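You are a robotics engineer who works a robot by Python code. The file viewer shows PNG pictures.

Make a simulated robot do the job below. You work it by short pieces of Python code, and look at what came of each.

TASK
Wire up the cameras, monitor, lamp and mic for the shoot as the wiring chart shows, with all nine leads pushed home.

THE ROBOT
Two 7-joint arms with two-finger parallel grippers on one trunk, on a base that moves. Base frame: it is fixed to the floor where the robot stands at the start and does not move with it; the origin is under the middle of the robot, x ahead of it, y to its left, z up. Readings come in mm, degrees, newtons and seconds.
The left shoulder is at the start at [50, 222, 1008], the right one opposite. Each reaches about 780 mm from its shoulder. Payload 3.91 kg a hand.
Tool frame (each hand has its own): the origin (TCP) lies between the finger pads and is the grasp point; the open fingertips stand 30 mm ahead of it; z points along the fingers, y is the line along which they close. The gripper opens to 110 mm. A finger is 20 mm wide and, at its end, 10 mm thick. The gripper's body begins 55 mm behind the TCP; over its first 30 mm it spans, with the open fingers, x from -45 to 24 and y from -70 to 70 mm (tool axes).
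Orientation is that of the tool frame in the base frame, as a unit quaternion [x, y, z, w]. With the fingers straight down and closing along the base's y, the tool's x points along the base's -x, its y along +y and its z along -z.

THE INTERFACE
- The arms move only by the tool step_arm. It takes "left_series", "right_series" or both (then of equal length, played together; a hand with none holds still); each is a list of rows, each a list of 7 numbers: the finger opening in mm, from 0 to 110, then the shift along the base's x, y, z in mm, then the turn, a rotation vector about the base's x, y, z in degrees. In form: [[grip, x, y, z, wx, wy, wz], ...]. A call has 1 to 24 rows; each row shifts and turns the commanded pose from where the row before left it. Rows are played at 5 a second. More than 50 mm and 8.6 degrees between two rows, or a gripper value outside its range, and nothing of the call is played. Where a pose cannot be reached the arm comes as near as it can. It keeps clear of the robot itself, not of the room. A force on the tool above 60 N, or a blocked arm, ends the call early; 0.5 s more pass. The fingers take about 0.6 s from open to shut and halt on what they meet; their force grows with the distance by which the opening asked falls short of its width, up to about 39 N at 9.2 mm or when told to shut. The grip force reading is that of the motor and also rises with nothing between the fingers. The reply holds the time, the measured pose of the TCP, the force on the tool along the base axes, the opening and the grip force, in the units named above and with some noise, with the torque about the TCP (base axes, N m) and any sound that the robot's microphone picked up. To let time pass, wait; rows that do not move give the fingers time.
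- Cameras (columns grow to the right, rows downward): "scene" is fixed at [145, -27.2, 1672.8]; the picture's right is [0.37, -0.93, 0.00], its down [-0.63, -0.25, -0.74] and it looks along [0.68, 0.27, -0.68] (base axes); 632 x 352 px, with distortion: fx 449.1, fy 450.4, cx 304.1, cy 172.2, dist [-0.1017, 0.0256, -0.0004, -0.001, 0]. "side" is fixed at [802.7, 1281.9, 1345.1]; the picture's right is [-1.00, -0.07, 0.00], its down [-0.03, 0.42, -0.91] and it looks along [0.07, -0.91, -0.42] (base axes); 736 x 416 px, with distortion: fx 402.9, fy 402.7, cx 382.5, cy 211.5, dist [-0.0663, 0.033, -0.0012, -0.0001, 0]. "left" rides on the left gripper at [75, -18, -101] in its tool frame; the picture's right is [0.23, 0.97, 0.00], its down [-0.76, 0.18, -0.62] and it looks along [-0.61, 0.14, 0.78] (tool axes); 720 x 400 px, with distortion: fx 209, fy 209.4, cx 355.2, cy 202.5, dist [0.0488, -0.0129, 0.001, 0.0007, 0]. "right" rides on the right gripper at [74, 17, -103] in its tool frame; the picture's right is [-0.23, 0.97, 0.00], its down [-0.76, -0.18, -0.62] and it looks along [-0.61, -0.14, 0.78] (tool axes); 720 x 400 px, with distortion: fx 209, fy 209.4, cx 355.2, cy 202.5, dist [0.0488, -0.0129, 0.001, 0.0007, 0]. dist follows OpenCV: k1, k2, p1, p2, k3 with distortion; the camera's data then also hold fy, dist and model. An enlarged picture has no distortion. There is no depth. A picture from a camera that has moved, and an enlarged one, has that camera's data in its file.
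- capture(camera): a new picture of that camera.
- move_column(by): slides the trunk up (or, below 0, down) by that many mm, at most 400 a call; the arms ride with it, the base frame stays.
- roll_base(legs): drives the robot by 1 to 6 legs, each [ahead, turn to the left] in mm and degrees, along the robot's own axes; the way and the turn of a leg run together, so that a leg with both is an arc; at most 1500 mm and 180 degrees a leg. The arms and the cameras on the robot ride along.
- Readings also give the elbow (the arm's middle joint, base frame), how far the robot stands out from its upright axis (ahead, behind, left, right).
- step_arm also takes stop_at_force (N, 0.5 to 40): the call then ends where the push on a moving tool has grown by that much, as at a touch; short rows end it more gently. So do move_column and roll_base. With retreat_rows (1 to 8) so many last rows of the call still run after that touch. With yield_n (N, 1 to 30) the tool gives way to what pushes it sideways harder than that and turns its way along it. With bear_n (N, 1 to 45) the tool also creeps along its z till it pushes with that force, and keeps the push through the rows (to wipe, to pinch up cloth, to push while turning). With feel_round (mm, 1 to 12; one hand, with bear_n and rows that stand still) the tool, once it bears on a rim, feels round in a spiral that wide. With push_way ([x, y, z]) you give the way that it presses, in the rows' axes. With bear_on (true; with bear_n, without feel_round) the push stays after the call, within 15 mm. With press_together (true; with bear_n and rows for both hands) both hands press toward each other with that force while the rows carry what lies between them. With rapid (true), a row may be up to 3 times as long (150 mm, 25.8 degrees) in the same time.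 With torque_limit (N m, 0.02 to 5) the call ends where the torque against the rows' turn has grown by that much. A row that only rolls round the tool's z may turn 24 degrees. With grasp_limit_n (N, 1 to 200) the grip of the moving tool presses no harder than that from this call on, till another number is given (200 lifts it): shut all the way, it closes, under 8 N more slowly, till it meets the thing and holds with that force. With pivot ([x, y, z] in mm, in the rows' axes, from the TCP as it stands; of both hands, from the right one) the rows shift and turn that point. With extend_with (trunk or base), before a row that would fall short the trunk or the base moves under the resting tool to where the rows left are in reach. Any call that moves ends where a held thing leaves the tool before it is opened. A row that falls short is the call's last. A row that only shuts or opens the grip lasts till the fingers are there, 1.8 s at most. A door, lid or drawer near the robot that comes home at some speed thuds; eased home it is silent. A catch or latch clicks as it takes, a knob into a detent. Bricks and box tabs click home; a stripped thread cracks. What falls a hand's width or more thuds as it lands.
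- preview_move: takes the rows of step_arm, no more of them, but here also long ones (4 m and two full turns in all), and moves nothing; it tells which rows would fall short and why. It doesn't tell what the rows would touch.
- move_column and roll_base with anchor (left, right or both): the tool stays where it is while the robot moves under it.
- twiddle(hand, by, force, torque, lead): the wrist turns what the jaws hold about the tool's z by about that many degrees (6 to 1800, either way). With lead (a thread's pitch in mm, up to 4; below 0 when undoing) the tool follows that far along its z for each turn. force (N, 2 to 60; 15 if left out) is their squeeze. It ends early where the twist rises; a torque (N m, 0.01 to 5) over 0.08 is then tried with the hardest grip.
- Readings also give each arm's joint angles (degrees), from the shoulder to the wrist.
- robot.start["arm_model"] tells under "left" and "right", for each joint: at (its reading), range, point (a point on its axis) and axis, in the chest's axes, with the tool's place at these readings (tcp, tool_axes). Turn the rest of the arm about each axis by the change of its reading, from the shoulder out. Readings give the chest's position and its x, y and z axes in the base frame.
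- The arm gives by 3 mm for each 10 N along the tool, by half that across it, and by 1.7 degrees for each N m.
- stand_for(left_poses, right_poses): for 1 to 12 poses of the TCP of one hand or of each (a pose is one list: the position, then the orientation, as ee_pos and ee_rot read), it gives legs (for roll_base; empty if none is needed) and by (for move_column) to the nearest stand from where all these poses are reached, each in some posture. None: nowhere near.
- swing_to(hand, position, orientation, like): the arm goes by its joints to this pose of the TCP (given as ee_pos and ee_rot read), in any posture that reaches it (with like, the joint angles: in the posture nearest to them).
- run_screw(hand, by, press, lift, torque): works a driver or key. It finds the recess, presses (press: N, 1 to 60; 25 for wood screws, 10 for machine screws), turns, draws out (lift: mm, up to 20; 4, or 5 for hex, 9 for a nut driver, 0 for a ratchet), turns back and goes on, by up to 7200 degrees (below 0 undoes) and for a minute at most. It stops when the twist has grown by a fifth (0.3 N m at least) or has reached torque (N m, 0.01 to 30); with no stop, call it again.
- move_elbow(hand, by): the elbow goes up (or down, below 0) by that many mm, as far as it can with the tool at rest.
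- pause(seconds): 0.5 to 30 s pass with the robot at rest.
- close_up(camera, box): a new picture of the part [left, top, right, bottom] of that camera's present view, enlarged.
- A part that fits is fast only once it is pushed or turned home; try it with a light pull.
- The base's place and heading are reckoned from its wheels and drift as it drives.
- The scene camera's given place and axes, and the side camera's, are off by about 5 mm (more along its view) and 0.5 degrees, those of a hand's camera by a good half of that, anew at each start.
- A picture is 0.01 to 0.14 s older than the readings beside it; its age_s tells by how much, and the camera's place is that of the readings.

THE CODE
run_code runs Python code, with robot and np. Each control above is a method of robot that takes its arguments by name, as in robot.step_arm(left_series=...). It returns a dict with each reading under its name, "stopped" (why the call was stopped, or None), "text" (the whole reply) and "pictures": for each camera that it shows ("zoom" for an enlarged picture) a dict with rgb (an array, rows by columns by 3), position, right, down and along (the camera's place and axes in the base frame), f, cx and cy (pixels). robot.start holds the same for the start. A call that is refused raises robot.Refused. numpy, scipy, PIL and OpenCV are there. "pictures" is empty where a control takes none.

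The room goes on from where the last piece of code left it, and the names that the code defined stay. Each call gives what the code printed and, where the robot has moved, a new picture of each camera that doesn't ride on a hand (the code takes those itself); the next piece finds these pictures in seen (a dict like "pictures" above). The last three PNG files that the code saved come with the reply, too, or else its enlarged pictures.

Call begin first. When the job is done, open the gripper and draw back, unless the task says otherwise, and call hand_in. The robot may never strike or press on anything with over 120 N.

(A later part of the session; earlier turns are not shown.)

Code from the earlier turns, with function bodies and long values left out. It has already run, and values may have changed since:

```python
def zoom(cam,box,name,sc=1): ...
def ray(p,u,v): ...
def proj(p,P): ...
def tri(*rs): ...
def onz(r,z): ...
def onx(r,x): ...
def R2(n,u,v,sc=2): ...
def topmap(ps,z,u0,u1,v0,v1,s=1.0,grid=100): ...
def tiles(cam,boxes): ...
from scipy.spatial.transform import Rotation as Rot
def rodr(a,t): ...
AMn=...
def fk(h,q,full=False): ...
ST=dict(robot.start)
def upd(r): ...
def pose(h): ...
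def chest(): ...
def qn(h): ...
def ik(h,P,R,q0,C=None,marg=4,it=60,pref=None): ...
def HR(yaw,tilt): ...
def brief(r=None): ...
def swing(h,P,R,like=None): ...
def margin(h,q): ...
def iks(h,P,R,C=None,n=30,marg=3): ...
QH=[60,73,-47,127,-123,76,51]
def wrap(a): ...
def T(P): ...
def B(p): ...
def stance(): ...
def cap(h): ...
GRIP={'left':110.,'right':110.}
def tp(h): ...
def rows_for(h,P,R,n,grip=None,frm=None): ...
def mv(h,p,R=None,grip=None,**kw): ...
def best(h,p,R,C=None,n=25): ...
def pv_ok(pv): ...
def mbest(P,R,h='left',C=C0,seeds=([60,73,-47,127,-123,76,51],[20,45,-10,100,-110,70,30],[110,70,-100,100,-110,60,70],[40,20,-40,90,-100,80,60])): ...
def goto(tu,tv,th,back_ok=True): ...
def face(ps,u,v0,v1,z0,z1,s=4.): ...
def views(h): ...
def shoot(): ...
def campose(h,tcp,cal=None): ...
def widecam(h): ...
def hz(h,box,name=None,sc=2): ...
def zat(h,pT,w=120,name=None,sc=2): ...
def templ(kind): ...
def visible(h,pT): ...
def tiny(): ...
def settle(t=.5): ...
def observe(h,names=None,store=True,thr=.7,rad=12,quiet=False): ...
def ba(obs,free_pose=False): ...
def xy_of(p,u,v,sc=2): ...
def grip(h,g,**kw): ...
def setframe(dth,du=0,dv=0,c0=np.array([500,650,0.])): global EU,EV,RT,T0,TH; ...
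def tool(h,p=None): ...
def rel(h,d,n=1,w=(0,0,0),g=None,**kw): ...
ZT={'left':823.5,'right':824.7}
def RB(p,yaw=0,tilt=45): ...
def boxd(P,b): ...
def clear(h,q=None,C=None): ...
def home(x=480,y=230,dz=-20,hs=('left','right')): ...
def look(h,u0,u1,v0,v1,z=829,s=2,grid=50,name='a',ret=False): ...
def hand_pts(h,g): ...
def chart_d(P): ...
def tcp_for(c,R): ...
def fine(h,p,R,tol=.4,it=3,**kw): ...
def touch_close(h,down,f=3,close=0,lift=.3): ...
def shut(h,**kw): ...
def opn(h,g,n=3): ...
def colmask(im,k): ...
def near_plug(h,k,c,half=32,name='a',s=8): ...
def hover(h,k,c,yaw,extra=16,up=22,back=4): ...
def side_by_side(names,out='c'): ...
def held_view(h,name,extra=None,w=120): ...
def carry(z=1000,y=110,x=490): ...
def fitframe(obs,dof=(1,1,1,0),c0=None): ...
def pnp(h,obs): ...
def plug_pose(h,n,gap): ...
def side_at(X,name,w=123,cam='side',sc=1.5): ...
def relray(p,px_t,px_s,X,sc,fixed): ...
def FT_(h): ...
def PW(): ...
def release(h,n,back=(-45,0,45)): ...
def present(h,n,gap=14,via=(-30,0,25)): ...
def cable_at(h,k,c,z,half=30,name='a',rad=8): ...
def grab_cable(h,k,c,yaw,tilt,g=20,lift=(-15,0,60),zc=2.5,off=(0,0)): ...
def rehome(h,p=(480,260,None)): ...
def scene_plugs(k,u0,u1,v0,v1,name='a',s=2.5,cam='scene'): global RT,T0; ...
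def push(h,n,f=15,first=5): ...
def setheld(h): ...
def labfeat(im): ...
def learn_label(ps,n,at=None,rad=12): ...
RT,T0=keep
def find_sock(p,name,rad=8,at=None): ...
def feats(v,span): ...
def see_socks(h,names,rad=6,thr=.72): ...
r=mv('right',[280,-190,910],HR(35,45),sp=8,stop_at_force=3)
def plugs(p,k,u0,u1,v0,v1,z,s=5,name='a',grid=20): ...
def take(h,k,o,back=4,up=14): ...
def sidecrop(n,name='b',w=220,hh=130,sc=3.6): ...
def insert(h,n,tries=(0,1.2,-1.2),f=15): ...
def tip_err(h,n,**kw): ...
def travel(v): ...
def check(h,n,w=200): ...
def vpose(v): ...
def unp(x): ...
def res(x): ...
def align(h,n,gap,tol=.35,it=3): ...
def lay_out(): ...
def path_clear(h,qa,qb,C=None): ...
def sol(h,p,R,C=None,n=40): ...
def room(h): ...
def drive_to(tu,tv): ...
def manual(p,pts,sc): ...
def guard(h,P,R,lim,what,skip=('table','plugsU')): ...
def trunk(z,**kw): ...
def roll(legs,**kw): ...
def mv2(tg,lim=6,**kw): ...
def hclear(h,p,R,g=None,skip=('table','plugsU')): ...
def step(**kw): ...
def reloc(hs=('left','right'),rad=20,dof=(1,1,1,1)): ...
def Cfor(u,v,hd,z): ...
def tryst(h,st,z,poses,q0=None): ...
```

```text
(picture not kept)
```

```python
R=HR(5,0); p=tcp_for([700,845,824+150],R)
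mv('right',[690,835,1090],HR(10,3),sp=20); mv('right',p,R,sp=15); settle(); print(clear('right'),hclear('right',p-[0,0,150],R,20))
look('right',600,900,740,1080,s=3,grid=50,name='a')
look('right',560,720,720,940,z=960,s=3,grid=20,name='b'); tiny()
```

```text
{'upper': ('mon', 117), 'fore': ('mon', 127)} ('cams', 26)
at 1325 s; pictures: scene, side, a.png, b.png, t.png
```

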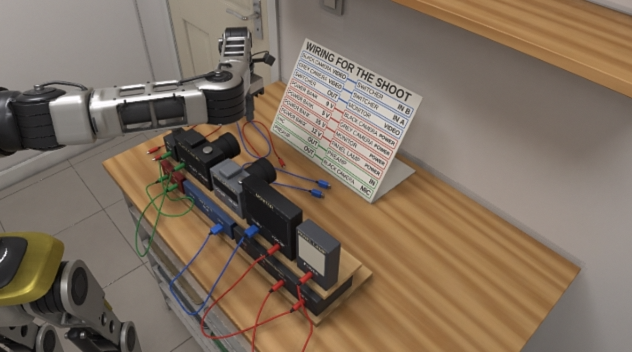

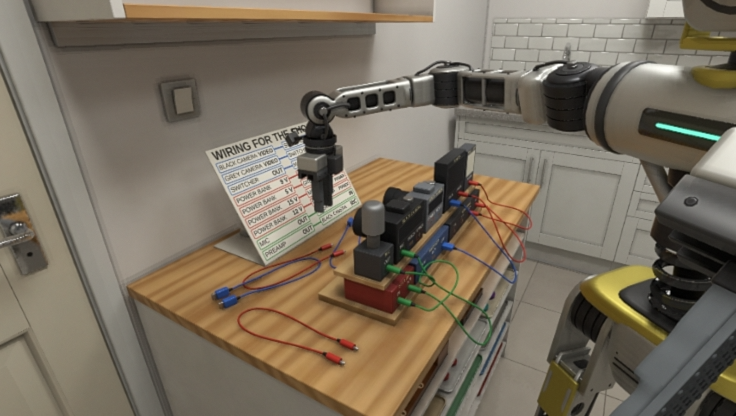

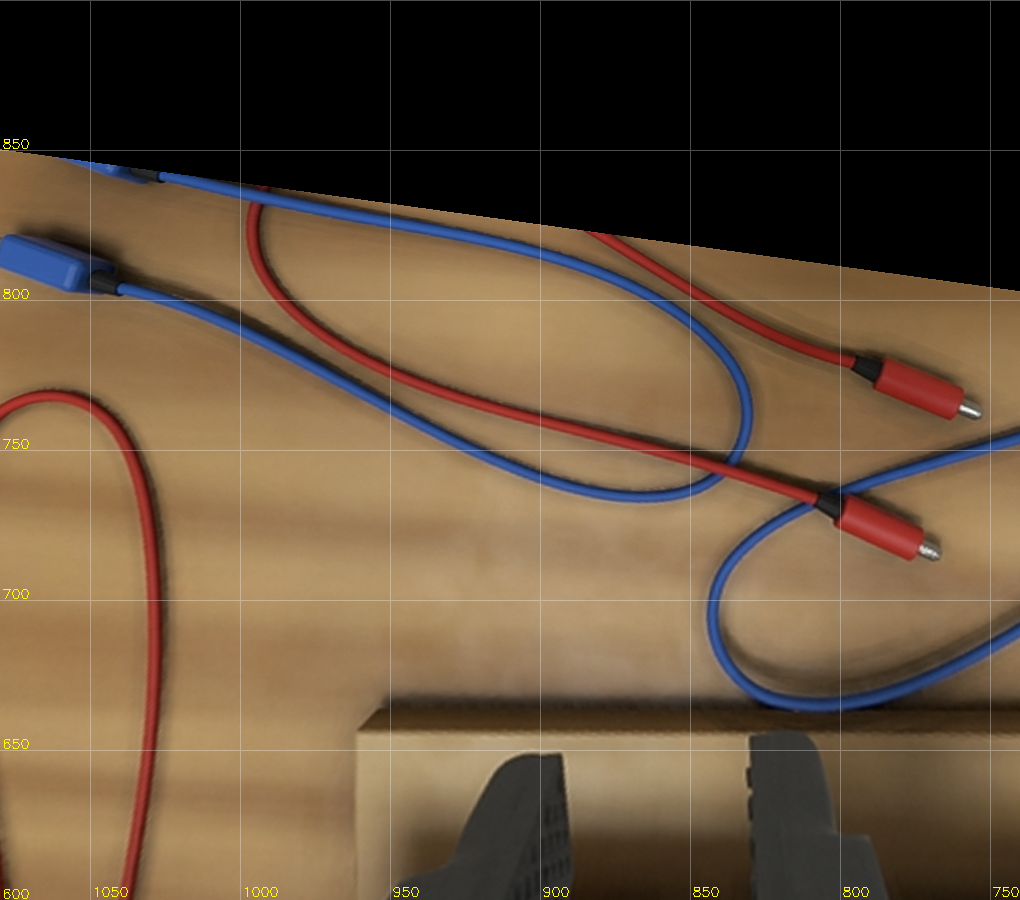

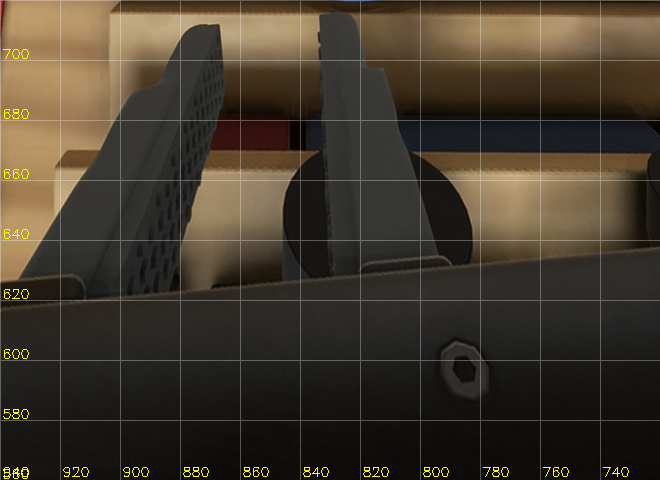

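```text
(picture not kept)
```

```python
R=HR(0,0); h='right'
mv(h,tcp_for([694,842,824+70],R),R,20,sp=12,stop_at_force=8); settle(); print(clear(h))
mv(h,tcp_for([692,842,824+30],R),R,20,sp=10,stop_at_force=8); settle(); print(clear(h),FT_(h))
q,d=cable_at(h,'b',np.array([698,843.]),ZT[h]+3.5,half=40); print(tool(h)[0])
```

```text
WARN right off by 4.8
{'upper': ('mon', 100), 'fore': ('cams', 75)}
{'upper': ('mon', 91), 'fore': ('cams', 44)} [ 0.4  0.2 -1. ]
cable [697.8 843.2] dir -4.6
[705.63907206 844.32048487 887.19819443]
at 1333 s; pictures: scene, side, a.png
```

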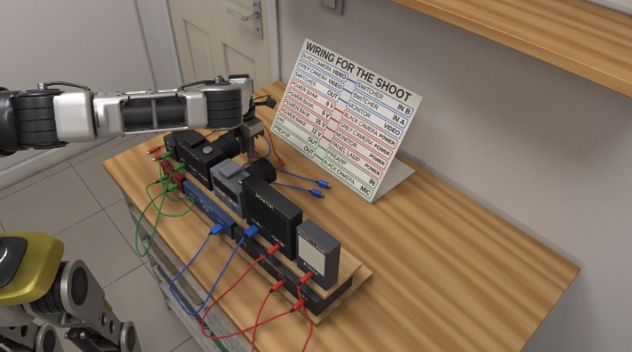

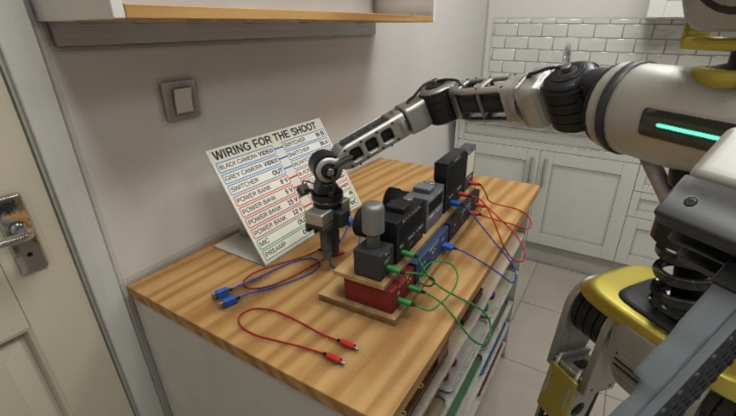

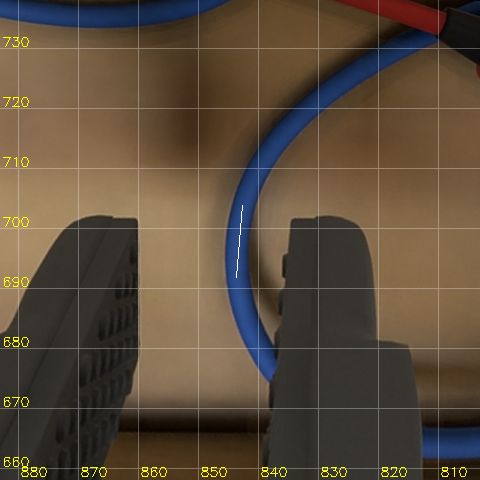

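```python
fine(h,[702,842.5,ZT[h]+30+13],R,tol=.8,it=2)
touch_close(h,20); print(clear(h))
step(**{h+'_series':[[GRIP[h],0,0,0,0,0,0]]*4},bear_n=2,push_way=[0,0,-1],bear_on=True); shut(h)
rel(h,[8,0,70],7,stop_at_force=6); settle(); print('gap',ST[h+'_finger_gap'],FT_(h))
zoom('side',[200,180,400,330],'a',1); zoom('scene',[200,90,350,220],'b',1)
```

```text
touch corner [693.  844.2 823.3] F [0.4, 0.2, -0.5]
{'upper': ('mon', 81), 'fore': ('cams', 17)}
gap 2.6 gripF 39.5 F [-2.6, 0.2, 4.0]
gap 2.6 [-0.1  0.5 -0.2]
at 1345 s; pictures: scene, side, a.png, b.png
```

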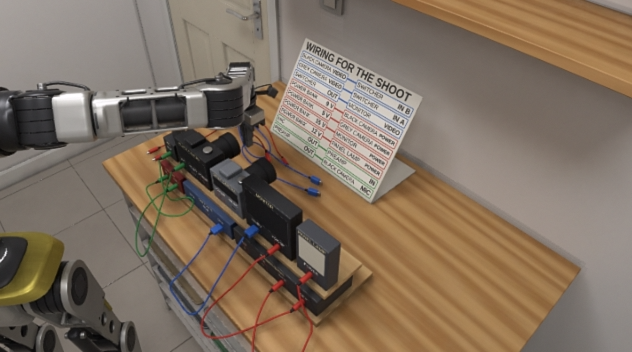

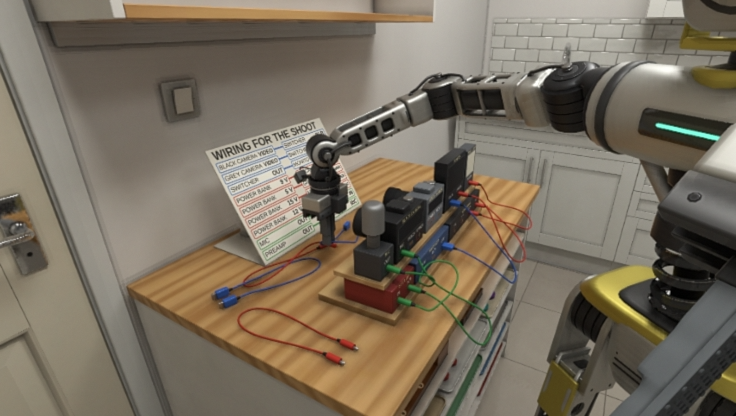

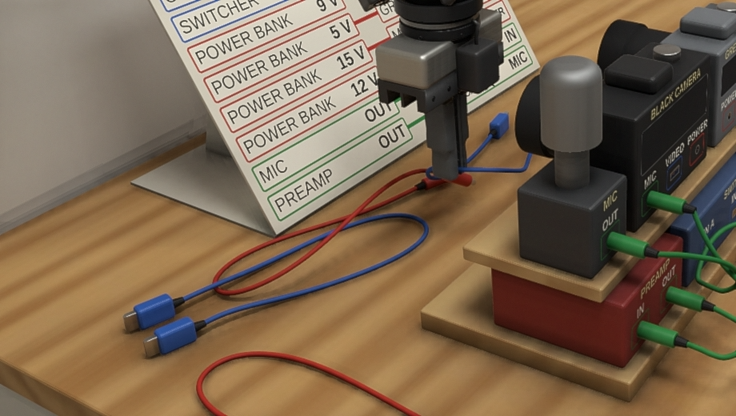

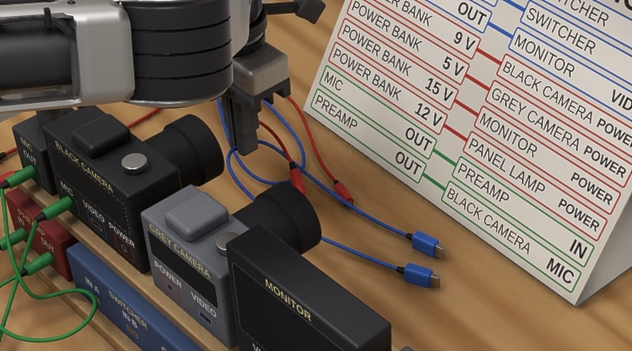

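```python
rel(h,[10,-80,10],9,stop_at_force=5); settle(); print(clear(h),FT_(h))
zoom('side',[200,180,400,330],'a',1); zoom('scene',[200,90,350,220],'b',1)
```

```text
{'upper': ('mon', 117), 'fore': ('cams', 87)} [-0.1  0.   0.2]
at 1349 s; pictures: scene, side, a.png, b.png
```

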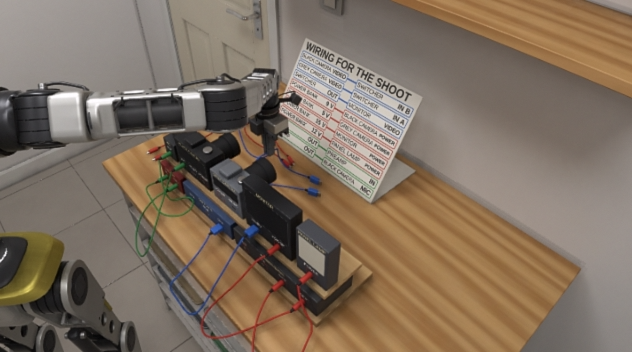

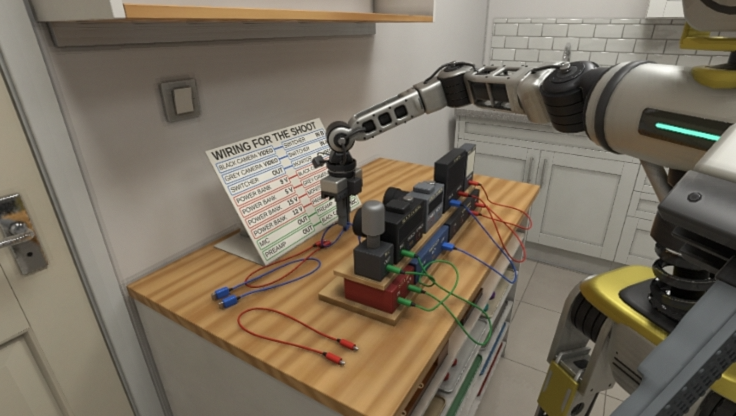

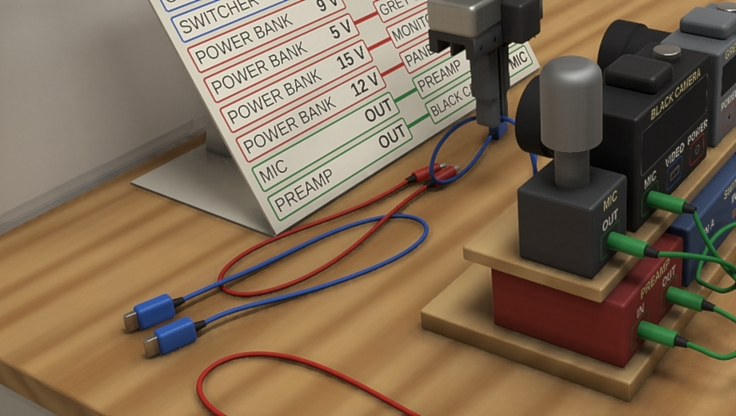

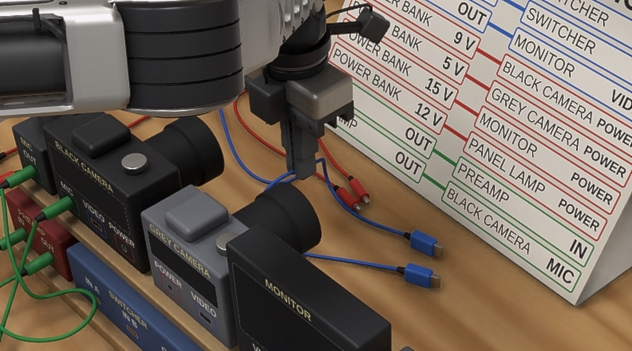

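```python
rel(h,[0,-70,60],9,stop_at_force=5); settle(); print(clear(h),FT_(h),tp(h)[0])
zoom('side',[230,160,430,310],'a',1); zoom('scene',[200,90,350,220],'b',1)
look('right',640,860,560,900,s=3,grid=50,name='c')
```

```text
{'upper': ('mon', 153), 'fore': ('mon', 124)} [-0.7  0.2 -0.2] [715.31502783 692.54469403 989.        ]
at 1354 s; pictures: scene, side, a.png, b.png, c.png
```

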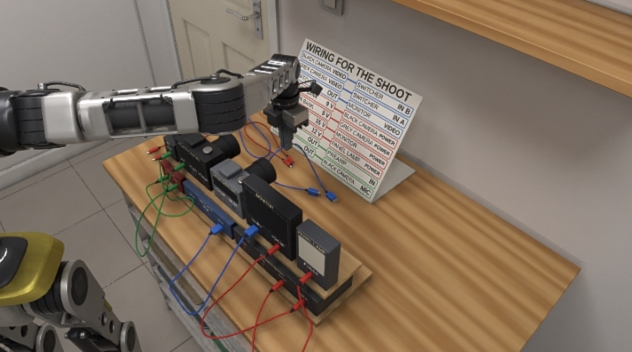

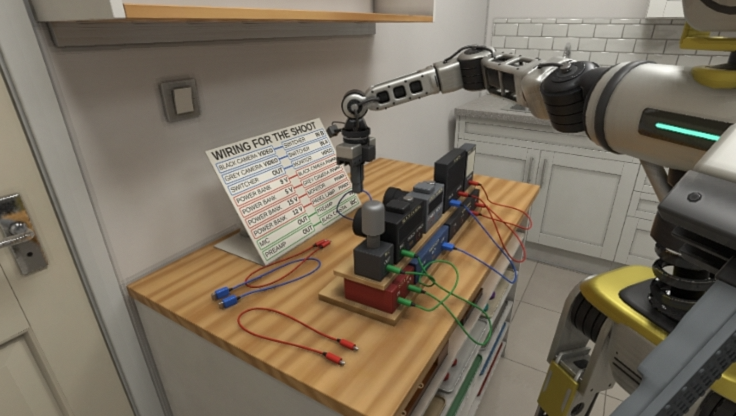

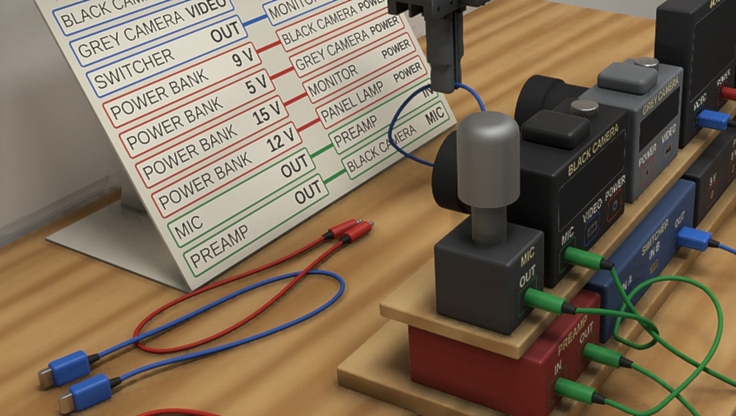

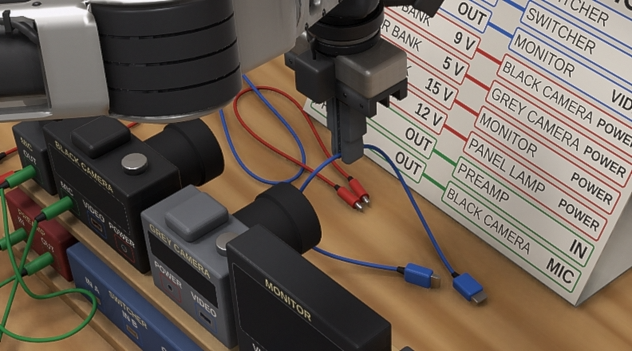

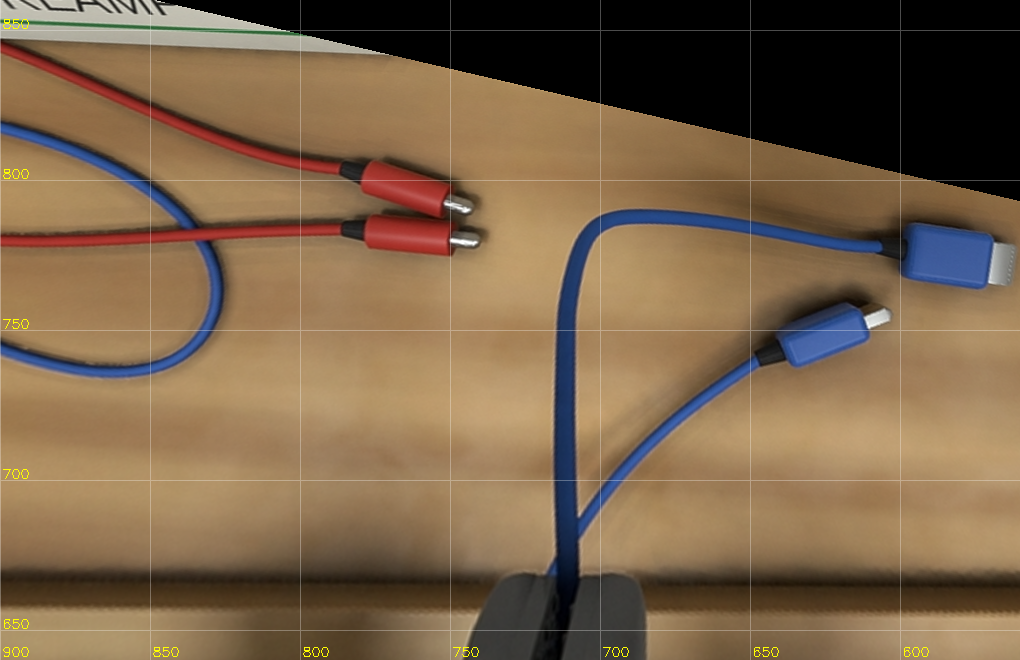

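```python
mv(h,[735,660,1070],HR(10,25),sp=12,stop_at_force=5); settle(); print(clear(h),room(h))
mv(h,[730,640,1165],HR(25,45),sp=12,stop_at_force=5); settle(2); print(clear(h),room(h),FT_(h),qn(h))
zoom('side',[260,100,500,280],'a',1); zoom('scene',[200,50,400,220],'b',1)
```

```text
{'upper': ('mon', 208), 'fore': ('mon', 159)} {'counter': 214, 'wall': 224, 'kitchen': 1375, 'shelf': 85}
{'upper': ('mon', 232), 'fore': ('mon', 193)} {'counter': 308, 'wall': 256, 'kitchen': 1342, 'shelf': 38} [ 0.1  1.2 -0.3] [ 77.2 128.1 -76.6  98.8 -79.   46.8  -4. ]
at 1365 s; pictures: scene, side, a.png, b.png
```

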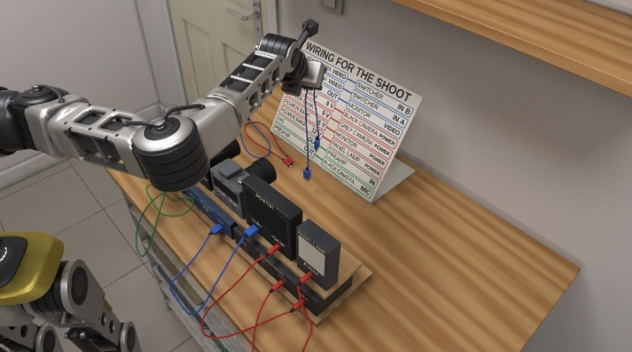

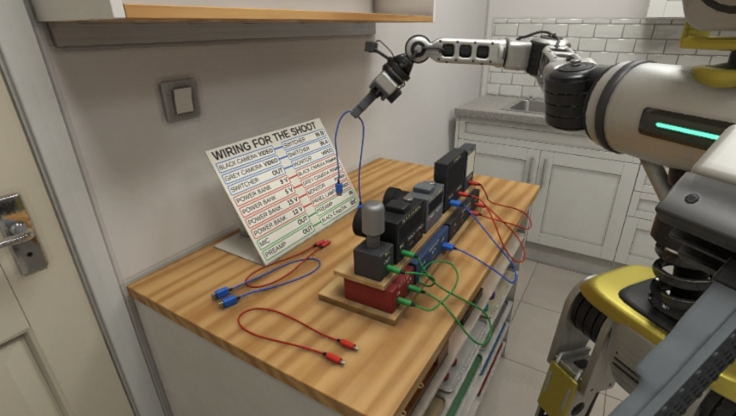

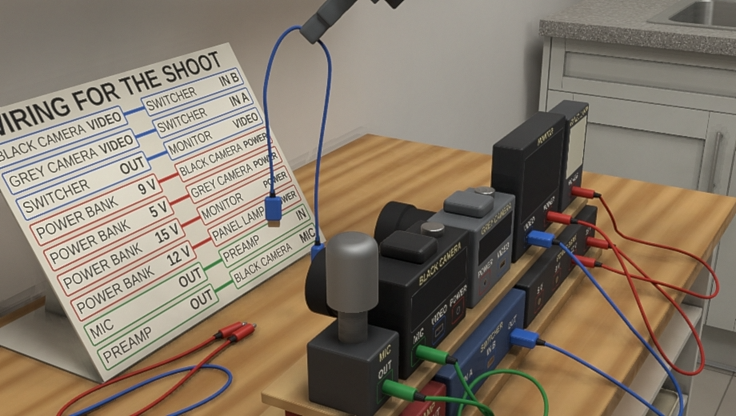

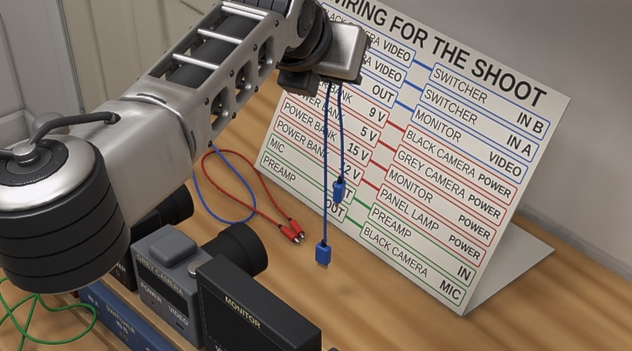

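```python
mv(h,[685,640,1220],HR(30,45),sp=12); print(room(h))
mv(h,[670,660,1410],HR(40,55),sp=14); settle(1); print(room(h),qn(h))
zoom('side',[260,0,560,280],'a',1)
```

```text
{'counter': 363, 'wall': 304, 'kitchen': 1335, 'shelf': 55}
{'counter': 359, 'wall': 315, 'kitchen': 1364, 'shelf': 60} [ 65.6 126.6 -29.4  83.2 -60.   78.1 -15.7]
at 1375 s; pictures: scene, side, a.png
```

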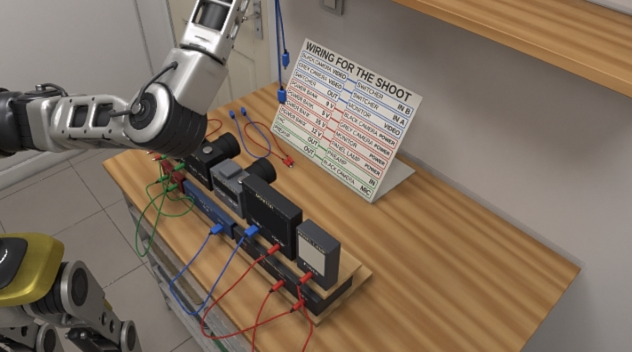

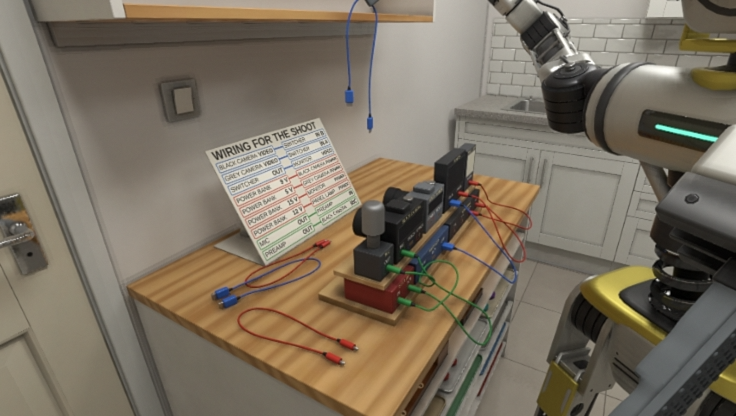

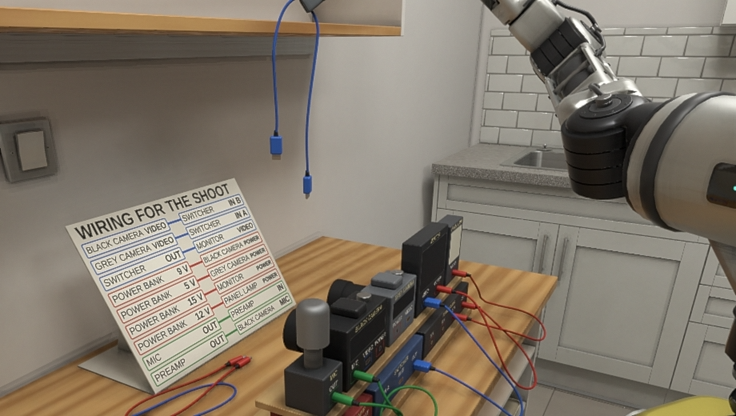

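```python
trunk(1290)
p,R=RB([500,-230,1440],0,55); mv(h,p,R,sp=18); settle(1); print(room(h),qn(h),clear('left'))
goto(20,250,0); settle(2); print(tp('right')[0],tp('left')[0],room('right'))
```

```text
{'counter': 359, 'wall': 440, 'kitchen': 1605, 'shelf': 185} [-15.5 140.4  49.5  95.1 -76.2  61.9  46.7] {'upper': ('table', 547), 'fore': ('table', 564)}
stance [ 16.9 230.8  -0. ]
[5.16226542e+02 1.07675934e+00 1.43800000e+03] [ 467.66823935  461.2427525  1222.1       ] {'counter': 432, 'wall': 472, 'kitchen': 801, 'shelf': 217}
at 1399 s; pictures: scene, side
```

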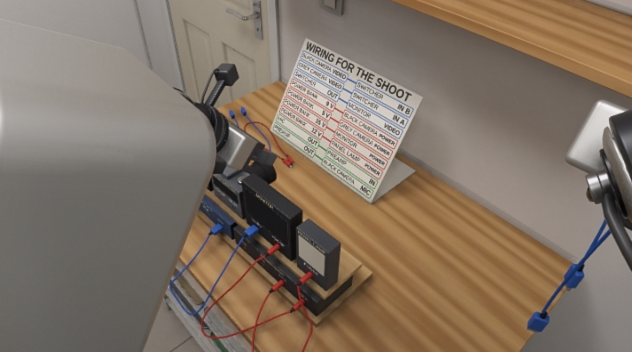

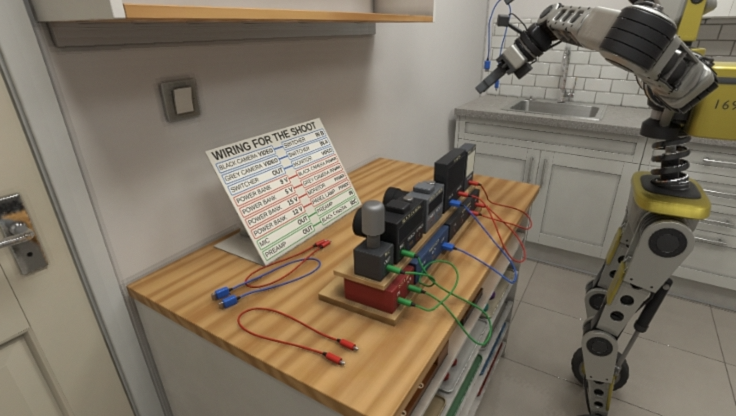

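```python
mv('left',[380,500,1260],HR(0,45),sp=25)
mv(h,[560,120,1370],HR(30,48),sp=16); print(qn(h))
trunk(1120); print(tp(h)[0],tp('left')[0],qn(h),clear(h),clear('left'))
mv(h,[640,160,1185],HR(70,45),sp=12); settle(3); print(qn(h),clear(h))
zoom('scene',[330,100,632,352],'a',1)
```

```text
[-36.6 146.5  61.6  86.8 -62.2  51.7  19. ]
[ 559.39037028  118.32599774 1252.        ] [ 380.66249917  499.35575785 1142.9       ] [-36.3 146.5  61.4  87.  -62.1  51.7  19.1] {'upper': ('table', 352), 'fore': ('mon', 406)} {'upper': ('table', 353), 'fore': ('mon', 296)}
Traceback (most recent call last):
  File "code149", line 4, in <module>
    mv(h,[640,160,1185],HR(70,45),sp=12); settle(3); print(qn(h),clear(h))
    ~~^^^^^^^^^^^^^^^^^^^^^^^^^^^^^^^^^^
  File "code15", line 37, in mv
    def mv(h,p,R=None,grip=None,**kw): return mv2({h:(p,R,grip)},**kw)
                                              ~~~^^^^^^^^^^^^^^^^^^^^^
  File "code119", line 31, in mv2
    return _mv2(tg,**kw)
  File "code15", line 28, in mv2
    if not pv_ok(pv): raise RuntimeError('preview: '+pv['text'])
                      ^^^^^^^^^^^^^^^^^^^^^^^^^^^^^^^^^^^^^^^^^^
RuntimeError: preview: right hand would fall short: row 5, 6, 7, 8, 9, 10 (row 5: joint 2 at its end (1 is at the shoulder); short by 11.0 mm and 4.0 degrees; another posture of the arm reaches the last pose; with extend_with the robot looks for a place from which the rows are in reach)
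at 1408 s; pictures: scene, side
```

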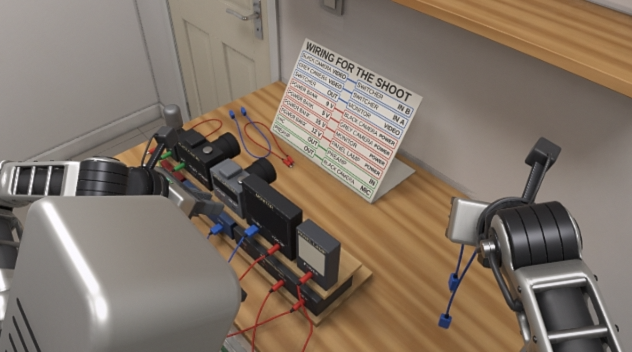

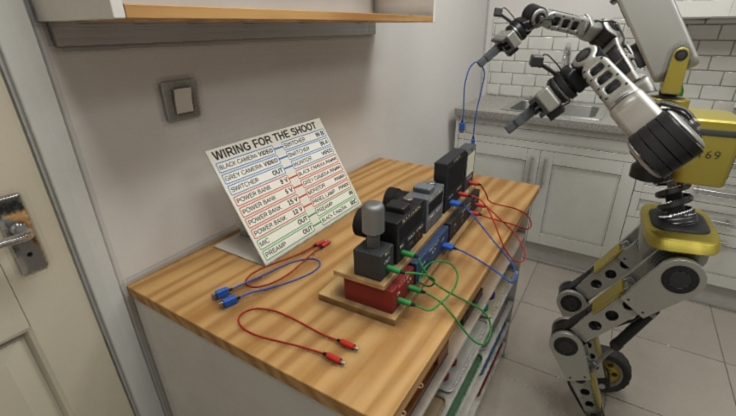

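```python
P,R=pose(h)
q1,e,er,pts=ik(h,P,R,QH,pref=True,it=80); print(q1.round(),e,er,T(pts[3]))
c,Rc=chest()
for s in np.linspace(0,1,9):
    q=qn(h)+(q1-qn(h))*s; p,Rr,pts,_=fk(h,q,True); print(T(Rc@p+c).round(),T(Rc@pts[3]+c).round())
print(AMn[h]['rg'])
```

```text
[116.  37. -77.  87. -90.  75.  25.] 3.552713678800501e-13 1.7954213638448197e-14 [ 289.  -155.8 1234.8]
[ 558.  120. 1252.] [ 226. -143. 1324.]
[ 544.  -64. 1315.] [ 143. -202. 1320.]
[ 495. -213. 1317.] [  79. -249. 1275.]
[ 466. -294. 1264.] [  55. -280. 1206.]
[ 482. -295. 1198.] [  78. -291. 1139.]
[ 530. -225. 1164.] [ 136. -283. 1101.]
[ 571. -109. 1176.] [ 208. -256. 1106.]
[ 579.   16. 1213.] [ 266. -212. 1156.]
[ 560.  118. 1252.] [ 289. -156. 1235.]
[[ -66.  170.]
 [ -23.  147.]
 [-147.  147.]
 [   2.  144.]
 [-164.  164.]
 [-115.  115.]
 [-172.  172.]]
at 1408 s; pictures: none, as the robot has not moved
```

```python
mv(h,[530,20,1290],HR(15,48),sp=14); settle(1)
P,R=pose(h); q1,e,er,pts=ik(h,P,R,QH,pref=True,it=80); print(q1.round(),e,er)
r=swing(h,P,R,q1); print(r['stopped'],qn(h)); settle(3); print(ST['right_finger_gap'])
```

```text
[123.  46. -77.  90. -92.  85.  32.] 8.526512829121202e-14 1.5080490102760815e-14
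Traceback (most recent call last):
  File "code151", line 3, in <module>
    r=swing(h,P,R,q1); print(r['stopped'],qn(h)); settle(3); print(ST['right_finger_gap'])
  File "code7", line 12, in swing
    return upd(robot.swing_to(**kw))
               ~~~~~~~~~~~~~~^^^^^^
Refused: it found no way there; nothing moved
at 1414 s; pictures: scene, side
```

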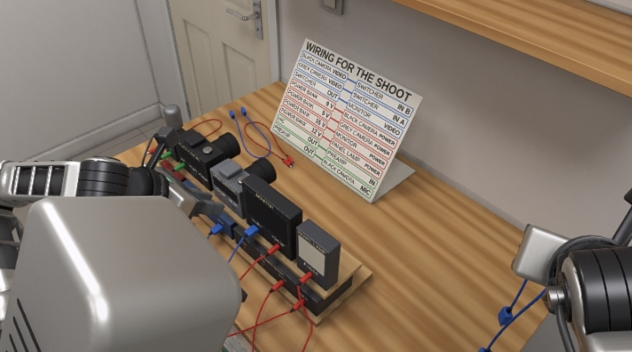

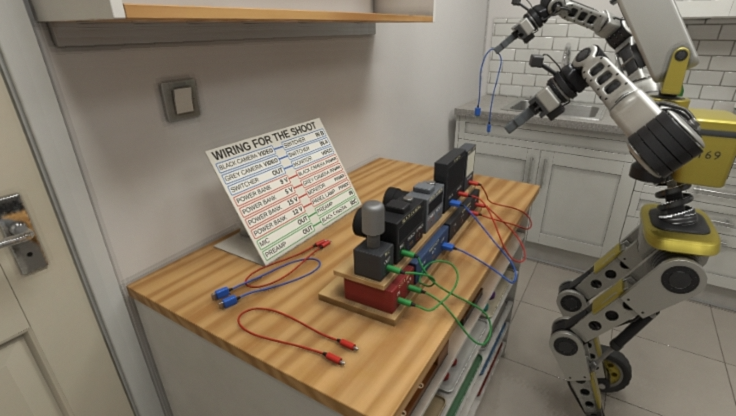

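```python
print(qn(h))
mv(h,[480,-230,1220],HR(-25,45),sp=16); settle(1); print(qn(h),room(h))
P,R=pose(h); q1,e,er,pts=ik(h,P,R,QH,pref=True,it=80); print(q1.round(),e,er)
try:
    r=swing(h,P,R,q1); print(r['stopped'],qn(h)); settle(2)
except Exception as ex: print(ex)
print(ST['right_finger_gap'])
```

```text
[-24.4 138.4  54.7  90.  -65.6  61.2  27.1]
[ -6.6 115.9  31.5  97.7 -91.7  75.9  45.7] {'counter': 340, 'wall': 509, 'kitchen': 621, 'shelf': 311}
[ 113.   73.  -71.   98. -112.   99.   41.] 1.2710574864626038e-13 1.2507494984938392e-14
it found no way there; nothing moved
2.6
at 1422 s; pictures: scene, side
```

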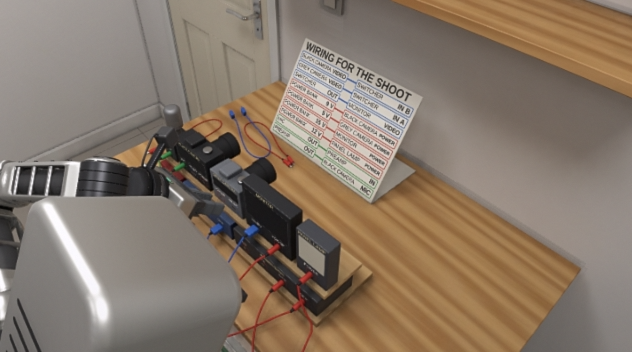

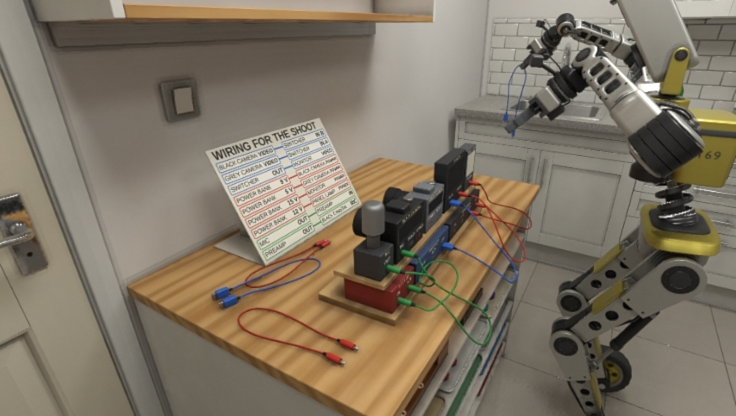

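```python
print(T(np.array(ST['right_elbow'])) if 'right_elbow' in ST else [k for k in ST])
r=upd(robot.move_elbow(hand='right',by=-150)); print(r['stopped'],qn(h))
r=upd(robot.move_elbow(hand='right',by=-100)); print(r['stopped'],qn(h))
c,Rc=chest(); print(T(fk(h,qn(h),True)[2]@Rc.T+c).round(),tp(h)[0])
```

```text
[  98.5 -255.  1259. ]
None [ -65.3  107.   107.1   97.8 -111.1   98.3   41.3]
None [ -65.1  107.   106.9   97.8 -111.    98.2   41.3]
[[  66.   71. 1121.]
 [  66.    6. 1121.]
 [  90.  -79. 1132.]
 [ 160. -273. 1170.]
 [ 228. -253. 1232.]
 [ 358. -173. 1355.]
 [ 393. -190. 1316.]] [ 478.97977701 -230.2285984  1220.8       ]
at 1428 s; pictures: scene, side
```

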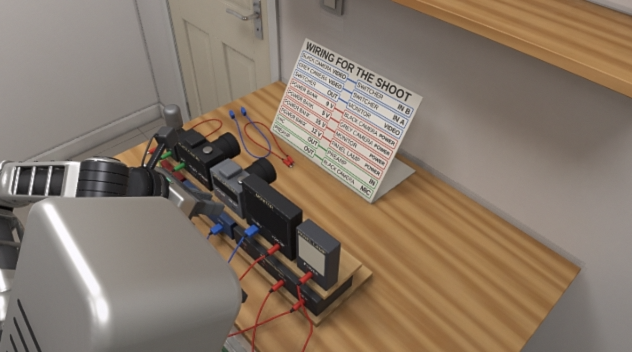

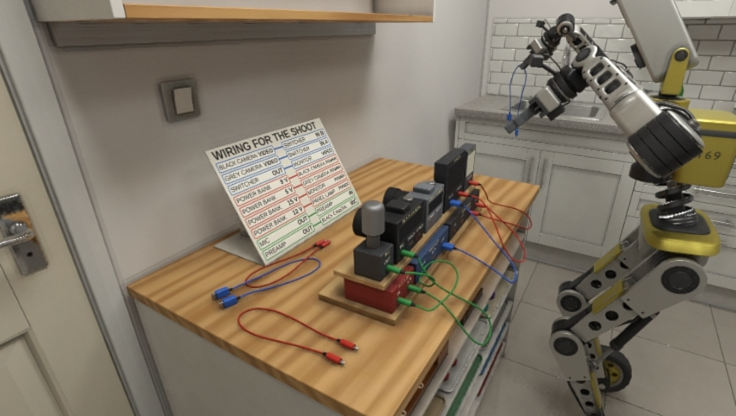

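```python
def selfmotion(h,P,R,q,n=60,st=6,sg=1):
    c,Rc=chest(); out=[]; prev=None
    for i in range(n):
        p,Rr,pts,axs=fk(h,q,True); J=np.vstack([np.cross(axs,p-pts).T/300,axs.T]); nv=np.linalg.svd(J)[2][-1]
        if prev is None: nv=nv*np.sign(nv[0])*sg
        else: nv=nv*np.sign(nv@prev)
        prev=nv; q2=q+nv*st
        if margin(h,q2).min()<1: break
        q,e,er,pp=ik(h,P,R,q2,marg=0.5,it=8); out.append((q.copy(),T(pp[3])))
    return out
P,R=pose(h)
for q,e in selfmotion(h,P,R,qn(h)+[2,0,-2,0,0,0,0],n=90)[::6]: print(q.round(),e.round())
```

```text
[ -60.  107.  100.   98. -110.   97.   42.] [ 154. -273. 1176.]
[ -38.  107.   73.   98. -104.   90.   44.] [ 135. -273. 1201.]
[-17. 111.  46.  98. -97.  82.  45.] [ 114. -266. 1232.]
[ -1. 121.  21.  98. -87.  70.  46.] [  88. -244. 1281.]
[  4. 138.   2.  98. -70.  53.  42.] [  70. -193. 1343.]
at 1428 s; pictures: none, as the robot has not moved
```

```python
p,R=RB([250,-620,1230],-30,45); print(p)
mv(h,p,R,sp=16); settle(1); print(qn(h),room(h))
P,R=pose(h)
for sg in(1,-1):
    for q,e in selfmotion(h,P,R,qn(h),n=90,sg=sg)[::6]: print(q.round(),e.round())
    print()
```

```text
[ 266.9 -389.2 1230. ]
[ -36.2   80.5  104.3   96.8 -111.7  114.4    9.5] {'counter': 340, 'wall': 720, 'kitchen': 528, 'shelf': 564}

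[ -41.   80.  108.   97. -111.  113.   10.] [  41. -290. 1101.]
at 1436 s; pictures: scene, side
```

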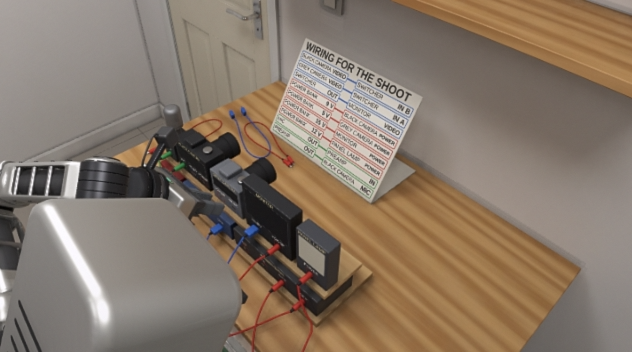

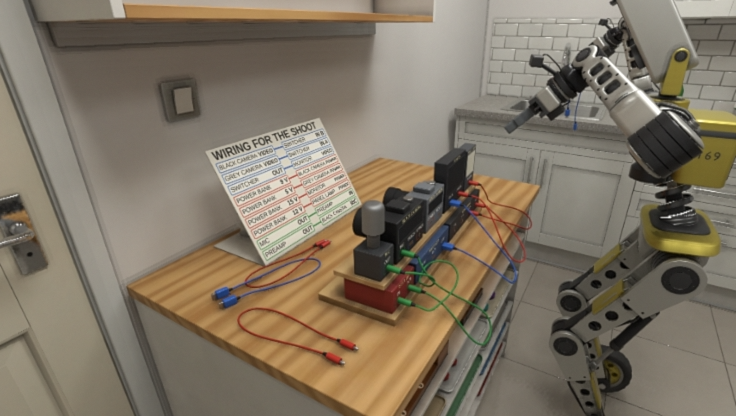

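```python
q0=qn(h); q1=np.array([100,88,-32,97,-111,100,10.]); c,Rc=chest()
for s in np.linspace(0,1,7):
    q=q0+(q1-q0)*s; p,Rr,pts,_=fk(h,q,True); print(T(Rc@p+c).round(),T(Rc@pts[3]+c).round(),(RT.T@Rc@Rr)[:,2].round(2))
p,Rr=fk(h,q1)
try:
    r=swing(h,Rc@p+c,Rc@Rr,q1); print(r['stopped'],qn(h)); settle(2)
except Exception as ex: print(ex)
print(ST['right_finger_gap'],tp(h)[0])
```

```text
[ 267. -389. 1231.] [  44. -290. 1099.] [ 0.61 -0.35 -0.71]
[ 297. -377. 1235.] [  63. -291. 1097.] [ 0.67 -0.31 -0.68]
[ 322. -362. 1249.] [  79. -291. 1103.] [ 0.71 -0.29 -0.64]
[ 339. -348. 1268.] [  89. -291. 1114.] [ 0.75 -0.29 -0.59]
[ 347. -338. 1289.] [  92. -290. 1125.] [ 0.78 -0.3  -0.55]
[ 349. -334. 1307.] [  89. -290. 1135.] [ 0.8  -0.32 -0.5 ]
[ 346. -335. 1320.] [  83. -290. 1141.] [ 0.82 -0.34 -0.46]
None [ 43.4 135.9 -21.3  97.2 -65.4  51.6   8.5]
2.7 [ 346.06335002 -335.43080103 1320.3       ]
at 1445 s; pictures: scene, side
```

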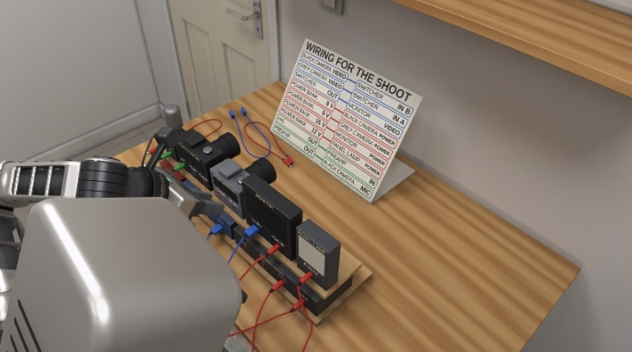

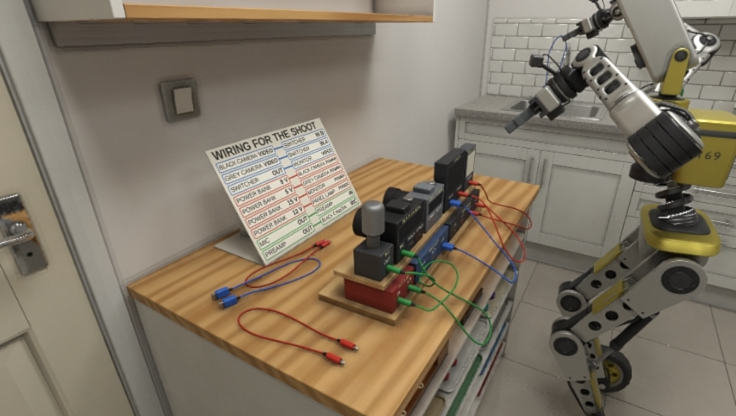

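```python
P,R=pose(h)
for sg in(1,-1):
    for q,e in selfmotion(h,P,R,qn(h),n=90,sg=sg)[::4]: print(q.round(),e.round())
    print()
```

```text
[ 45. 133. -19.  97. -69.  55.  10.] [ -59. -216. 1274.]
[ 50. 121. -12.  97. -82.  67.  13.] [ -36. -252. 1230.]
[ 55. 108.  -5.  97. -94.  81.  14.] [   4. -277. 1188.]
[  54.   96.    7.   97. -104.   93.   12.] [  50. -289. 1156.]
[  40.   92.   25.   97. -107.   96.   11.] [  66. -290. 1148.]
[  23.   92.   42.   97. -108.   97.   11.] [  71. -290. 1146.]
[   6.   91.   60.   97. -109.   98.   11.] [  73. -290. 1145.]
[ -10.   91.   77.   97. -109.   98.   10.] [  75. -290. 1144.]
[ -27.   91.   94.   97. -109.   98.   10.] [  76. -290. 1144.]
[ -44.   91.  111.   97. -110.   99.   10.] [  78. -290. 1143.]
[ -61.   91.  128.   97. -110.   99.   10.] [  80. -290. 1142.]

[ 42. 138. -23.  97. -62.  49.   7.] [ -65. -197. 1295.]
at 1445 s; pictures: none, as the robot has not moved
```

```python
mv(h,[280,-400,1200],HR(-35,55),sp=14); settle(); print(qn(h))
P,R=pose(h)
for sg in(1,):
    for q,e in selfmotion(h,P,R,qn(h),n=90,sg=sg)[::4]: print(q.round(),e.round())
    print()
```

```text
[ 62.7 135.7 -46.8 107.7 -82.4  53.   21.9]
[ 66. 133. -47. 107. -85.  56.  22.] [-105. -220. 1212.]
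[ 81. 125. -49. 107. -94.  70.  22.] [ -86. -247. 1158.]
[  98.  118.  -55.  107. -102.   81.   21.] [ -57. -265. 1115.]
[ 117.  113.  -64.  107. -109.   90.   18.] [ -26. -275. 1085.]
[ 135.  110.  -76.  107. -114.   97.   15.] [   2. -279. 1064.]
[ 154.  110.  -89.  107. -119.  103.   12.] [  30. -281. 1050.]
at 1451 s; pictures: scene, side
```

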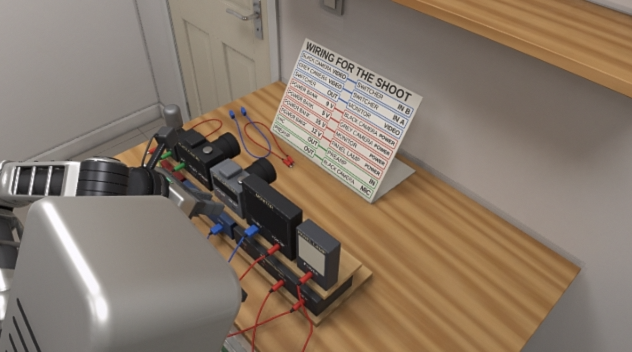

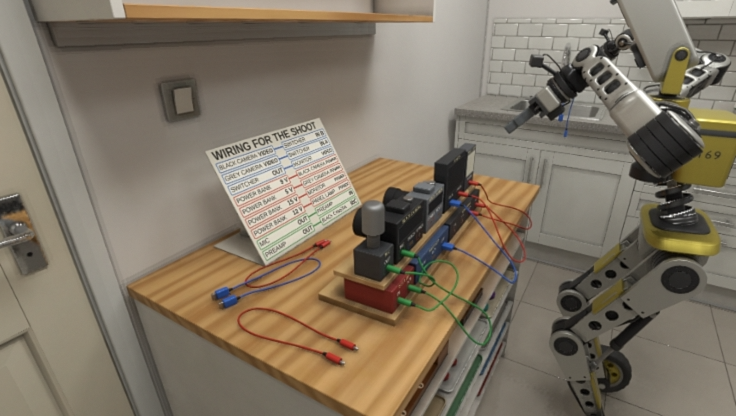

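```python
r=upd(robot.move_elbow(hand='right',by=-110)); print(r['stopped'],qn(h))
mv(h,[420,-300,1190],HR(-20,52),sp=14); print(qn(h))
mv(h,[520,-100,1200],HR(10,48),sp=14); print(qn(h))
```

```text
None [  95.4  118.1  -52.6  107.2 -101.    80.2   20.9]
[  87.5   95.4  -49.1  106.6 -104.4   81.3   28.6]
[  91.4   66.4  -51.7  103.7 -101.5   84.7   24.3]
at 1463 s; pictures: scene, side
```

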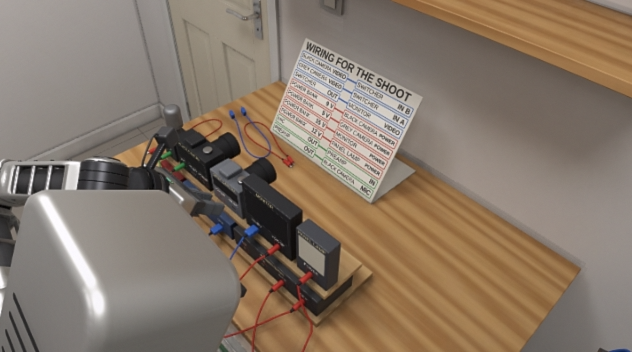

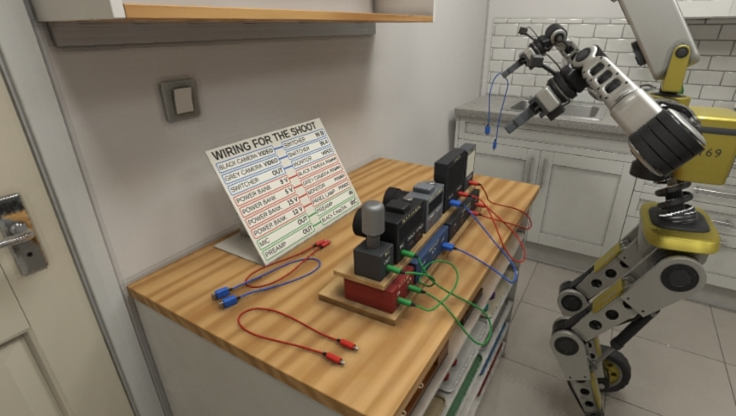

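```python
mv(h,[650,150,1180],HR(75,45),sp=12); settle(4); print(qn(h),clear(h),ST['chest position'])
zoom('scene',[330,100,632,352],'a',1); zoom('side',[380,40,580,240],'b',1)
```

```text
[102.9   8.2 -54.5  23.8 -81.8  90.7 -52.8] {'upper': ('table', 300), 'fore': ('table', 324)} [98.3, 202.2, 1119.0]
at 1476 s; pictures: scene, side, a.png, b.png
```

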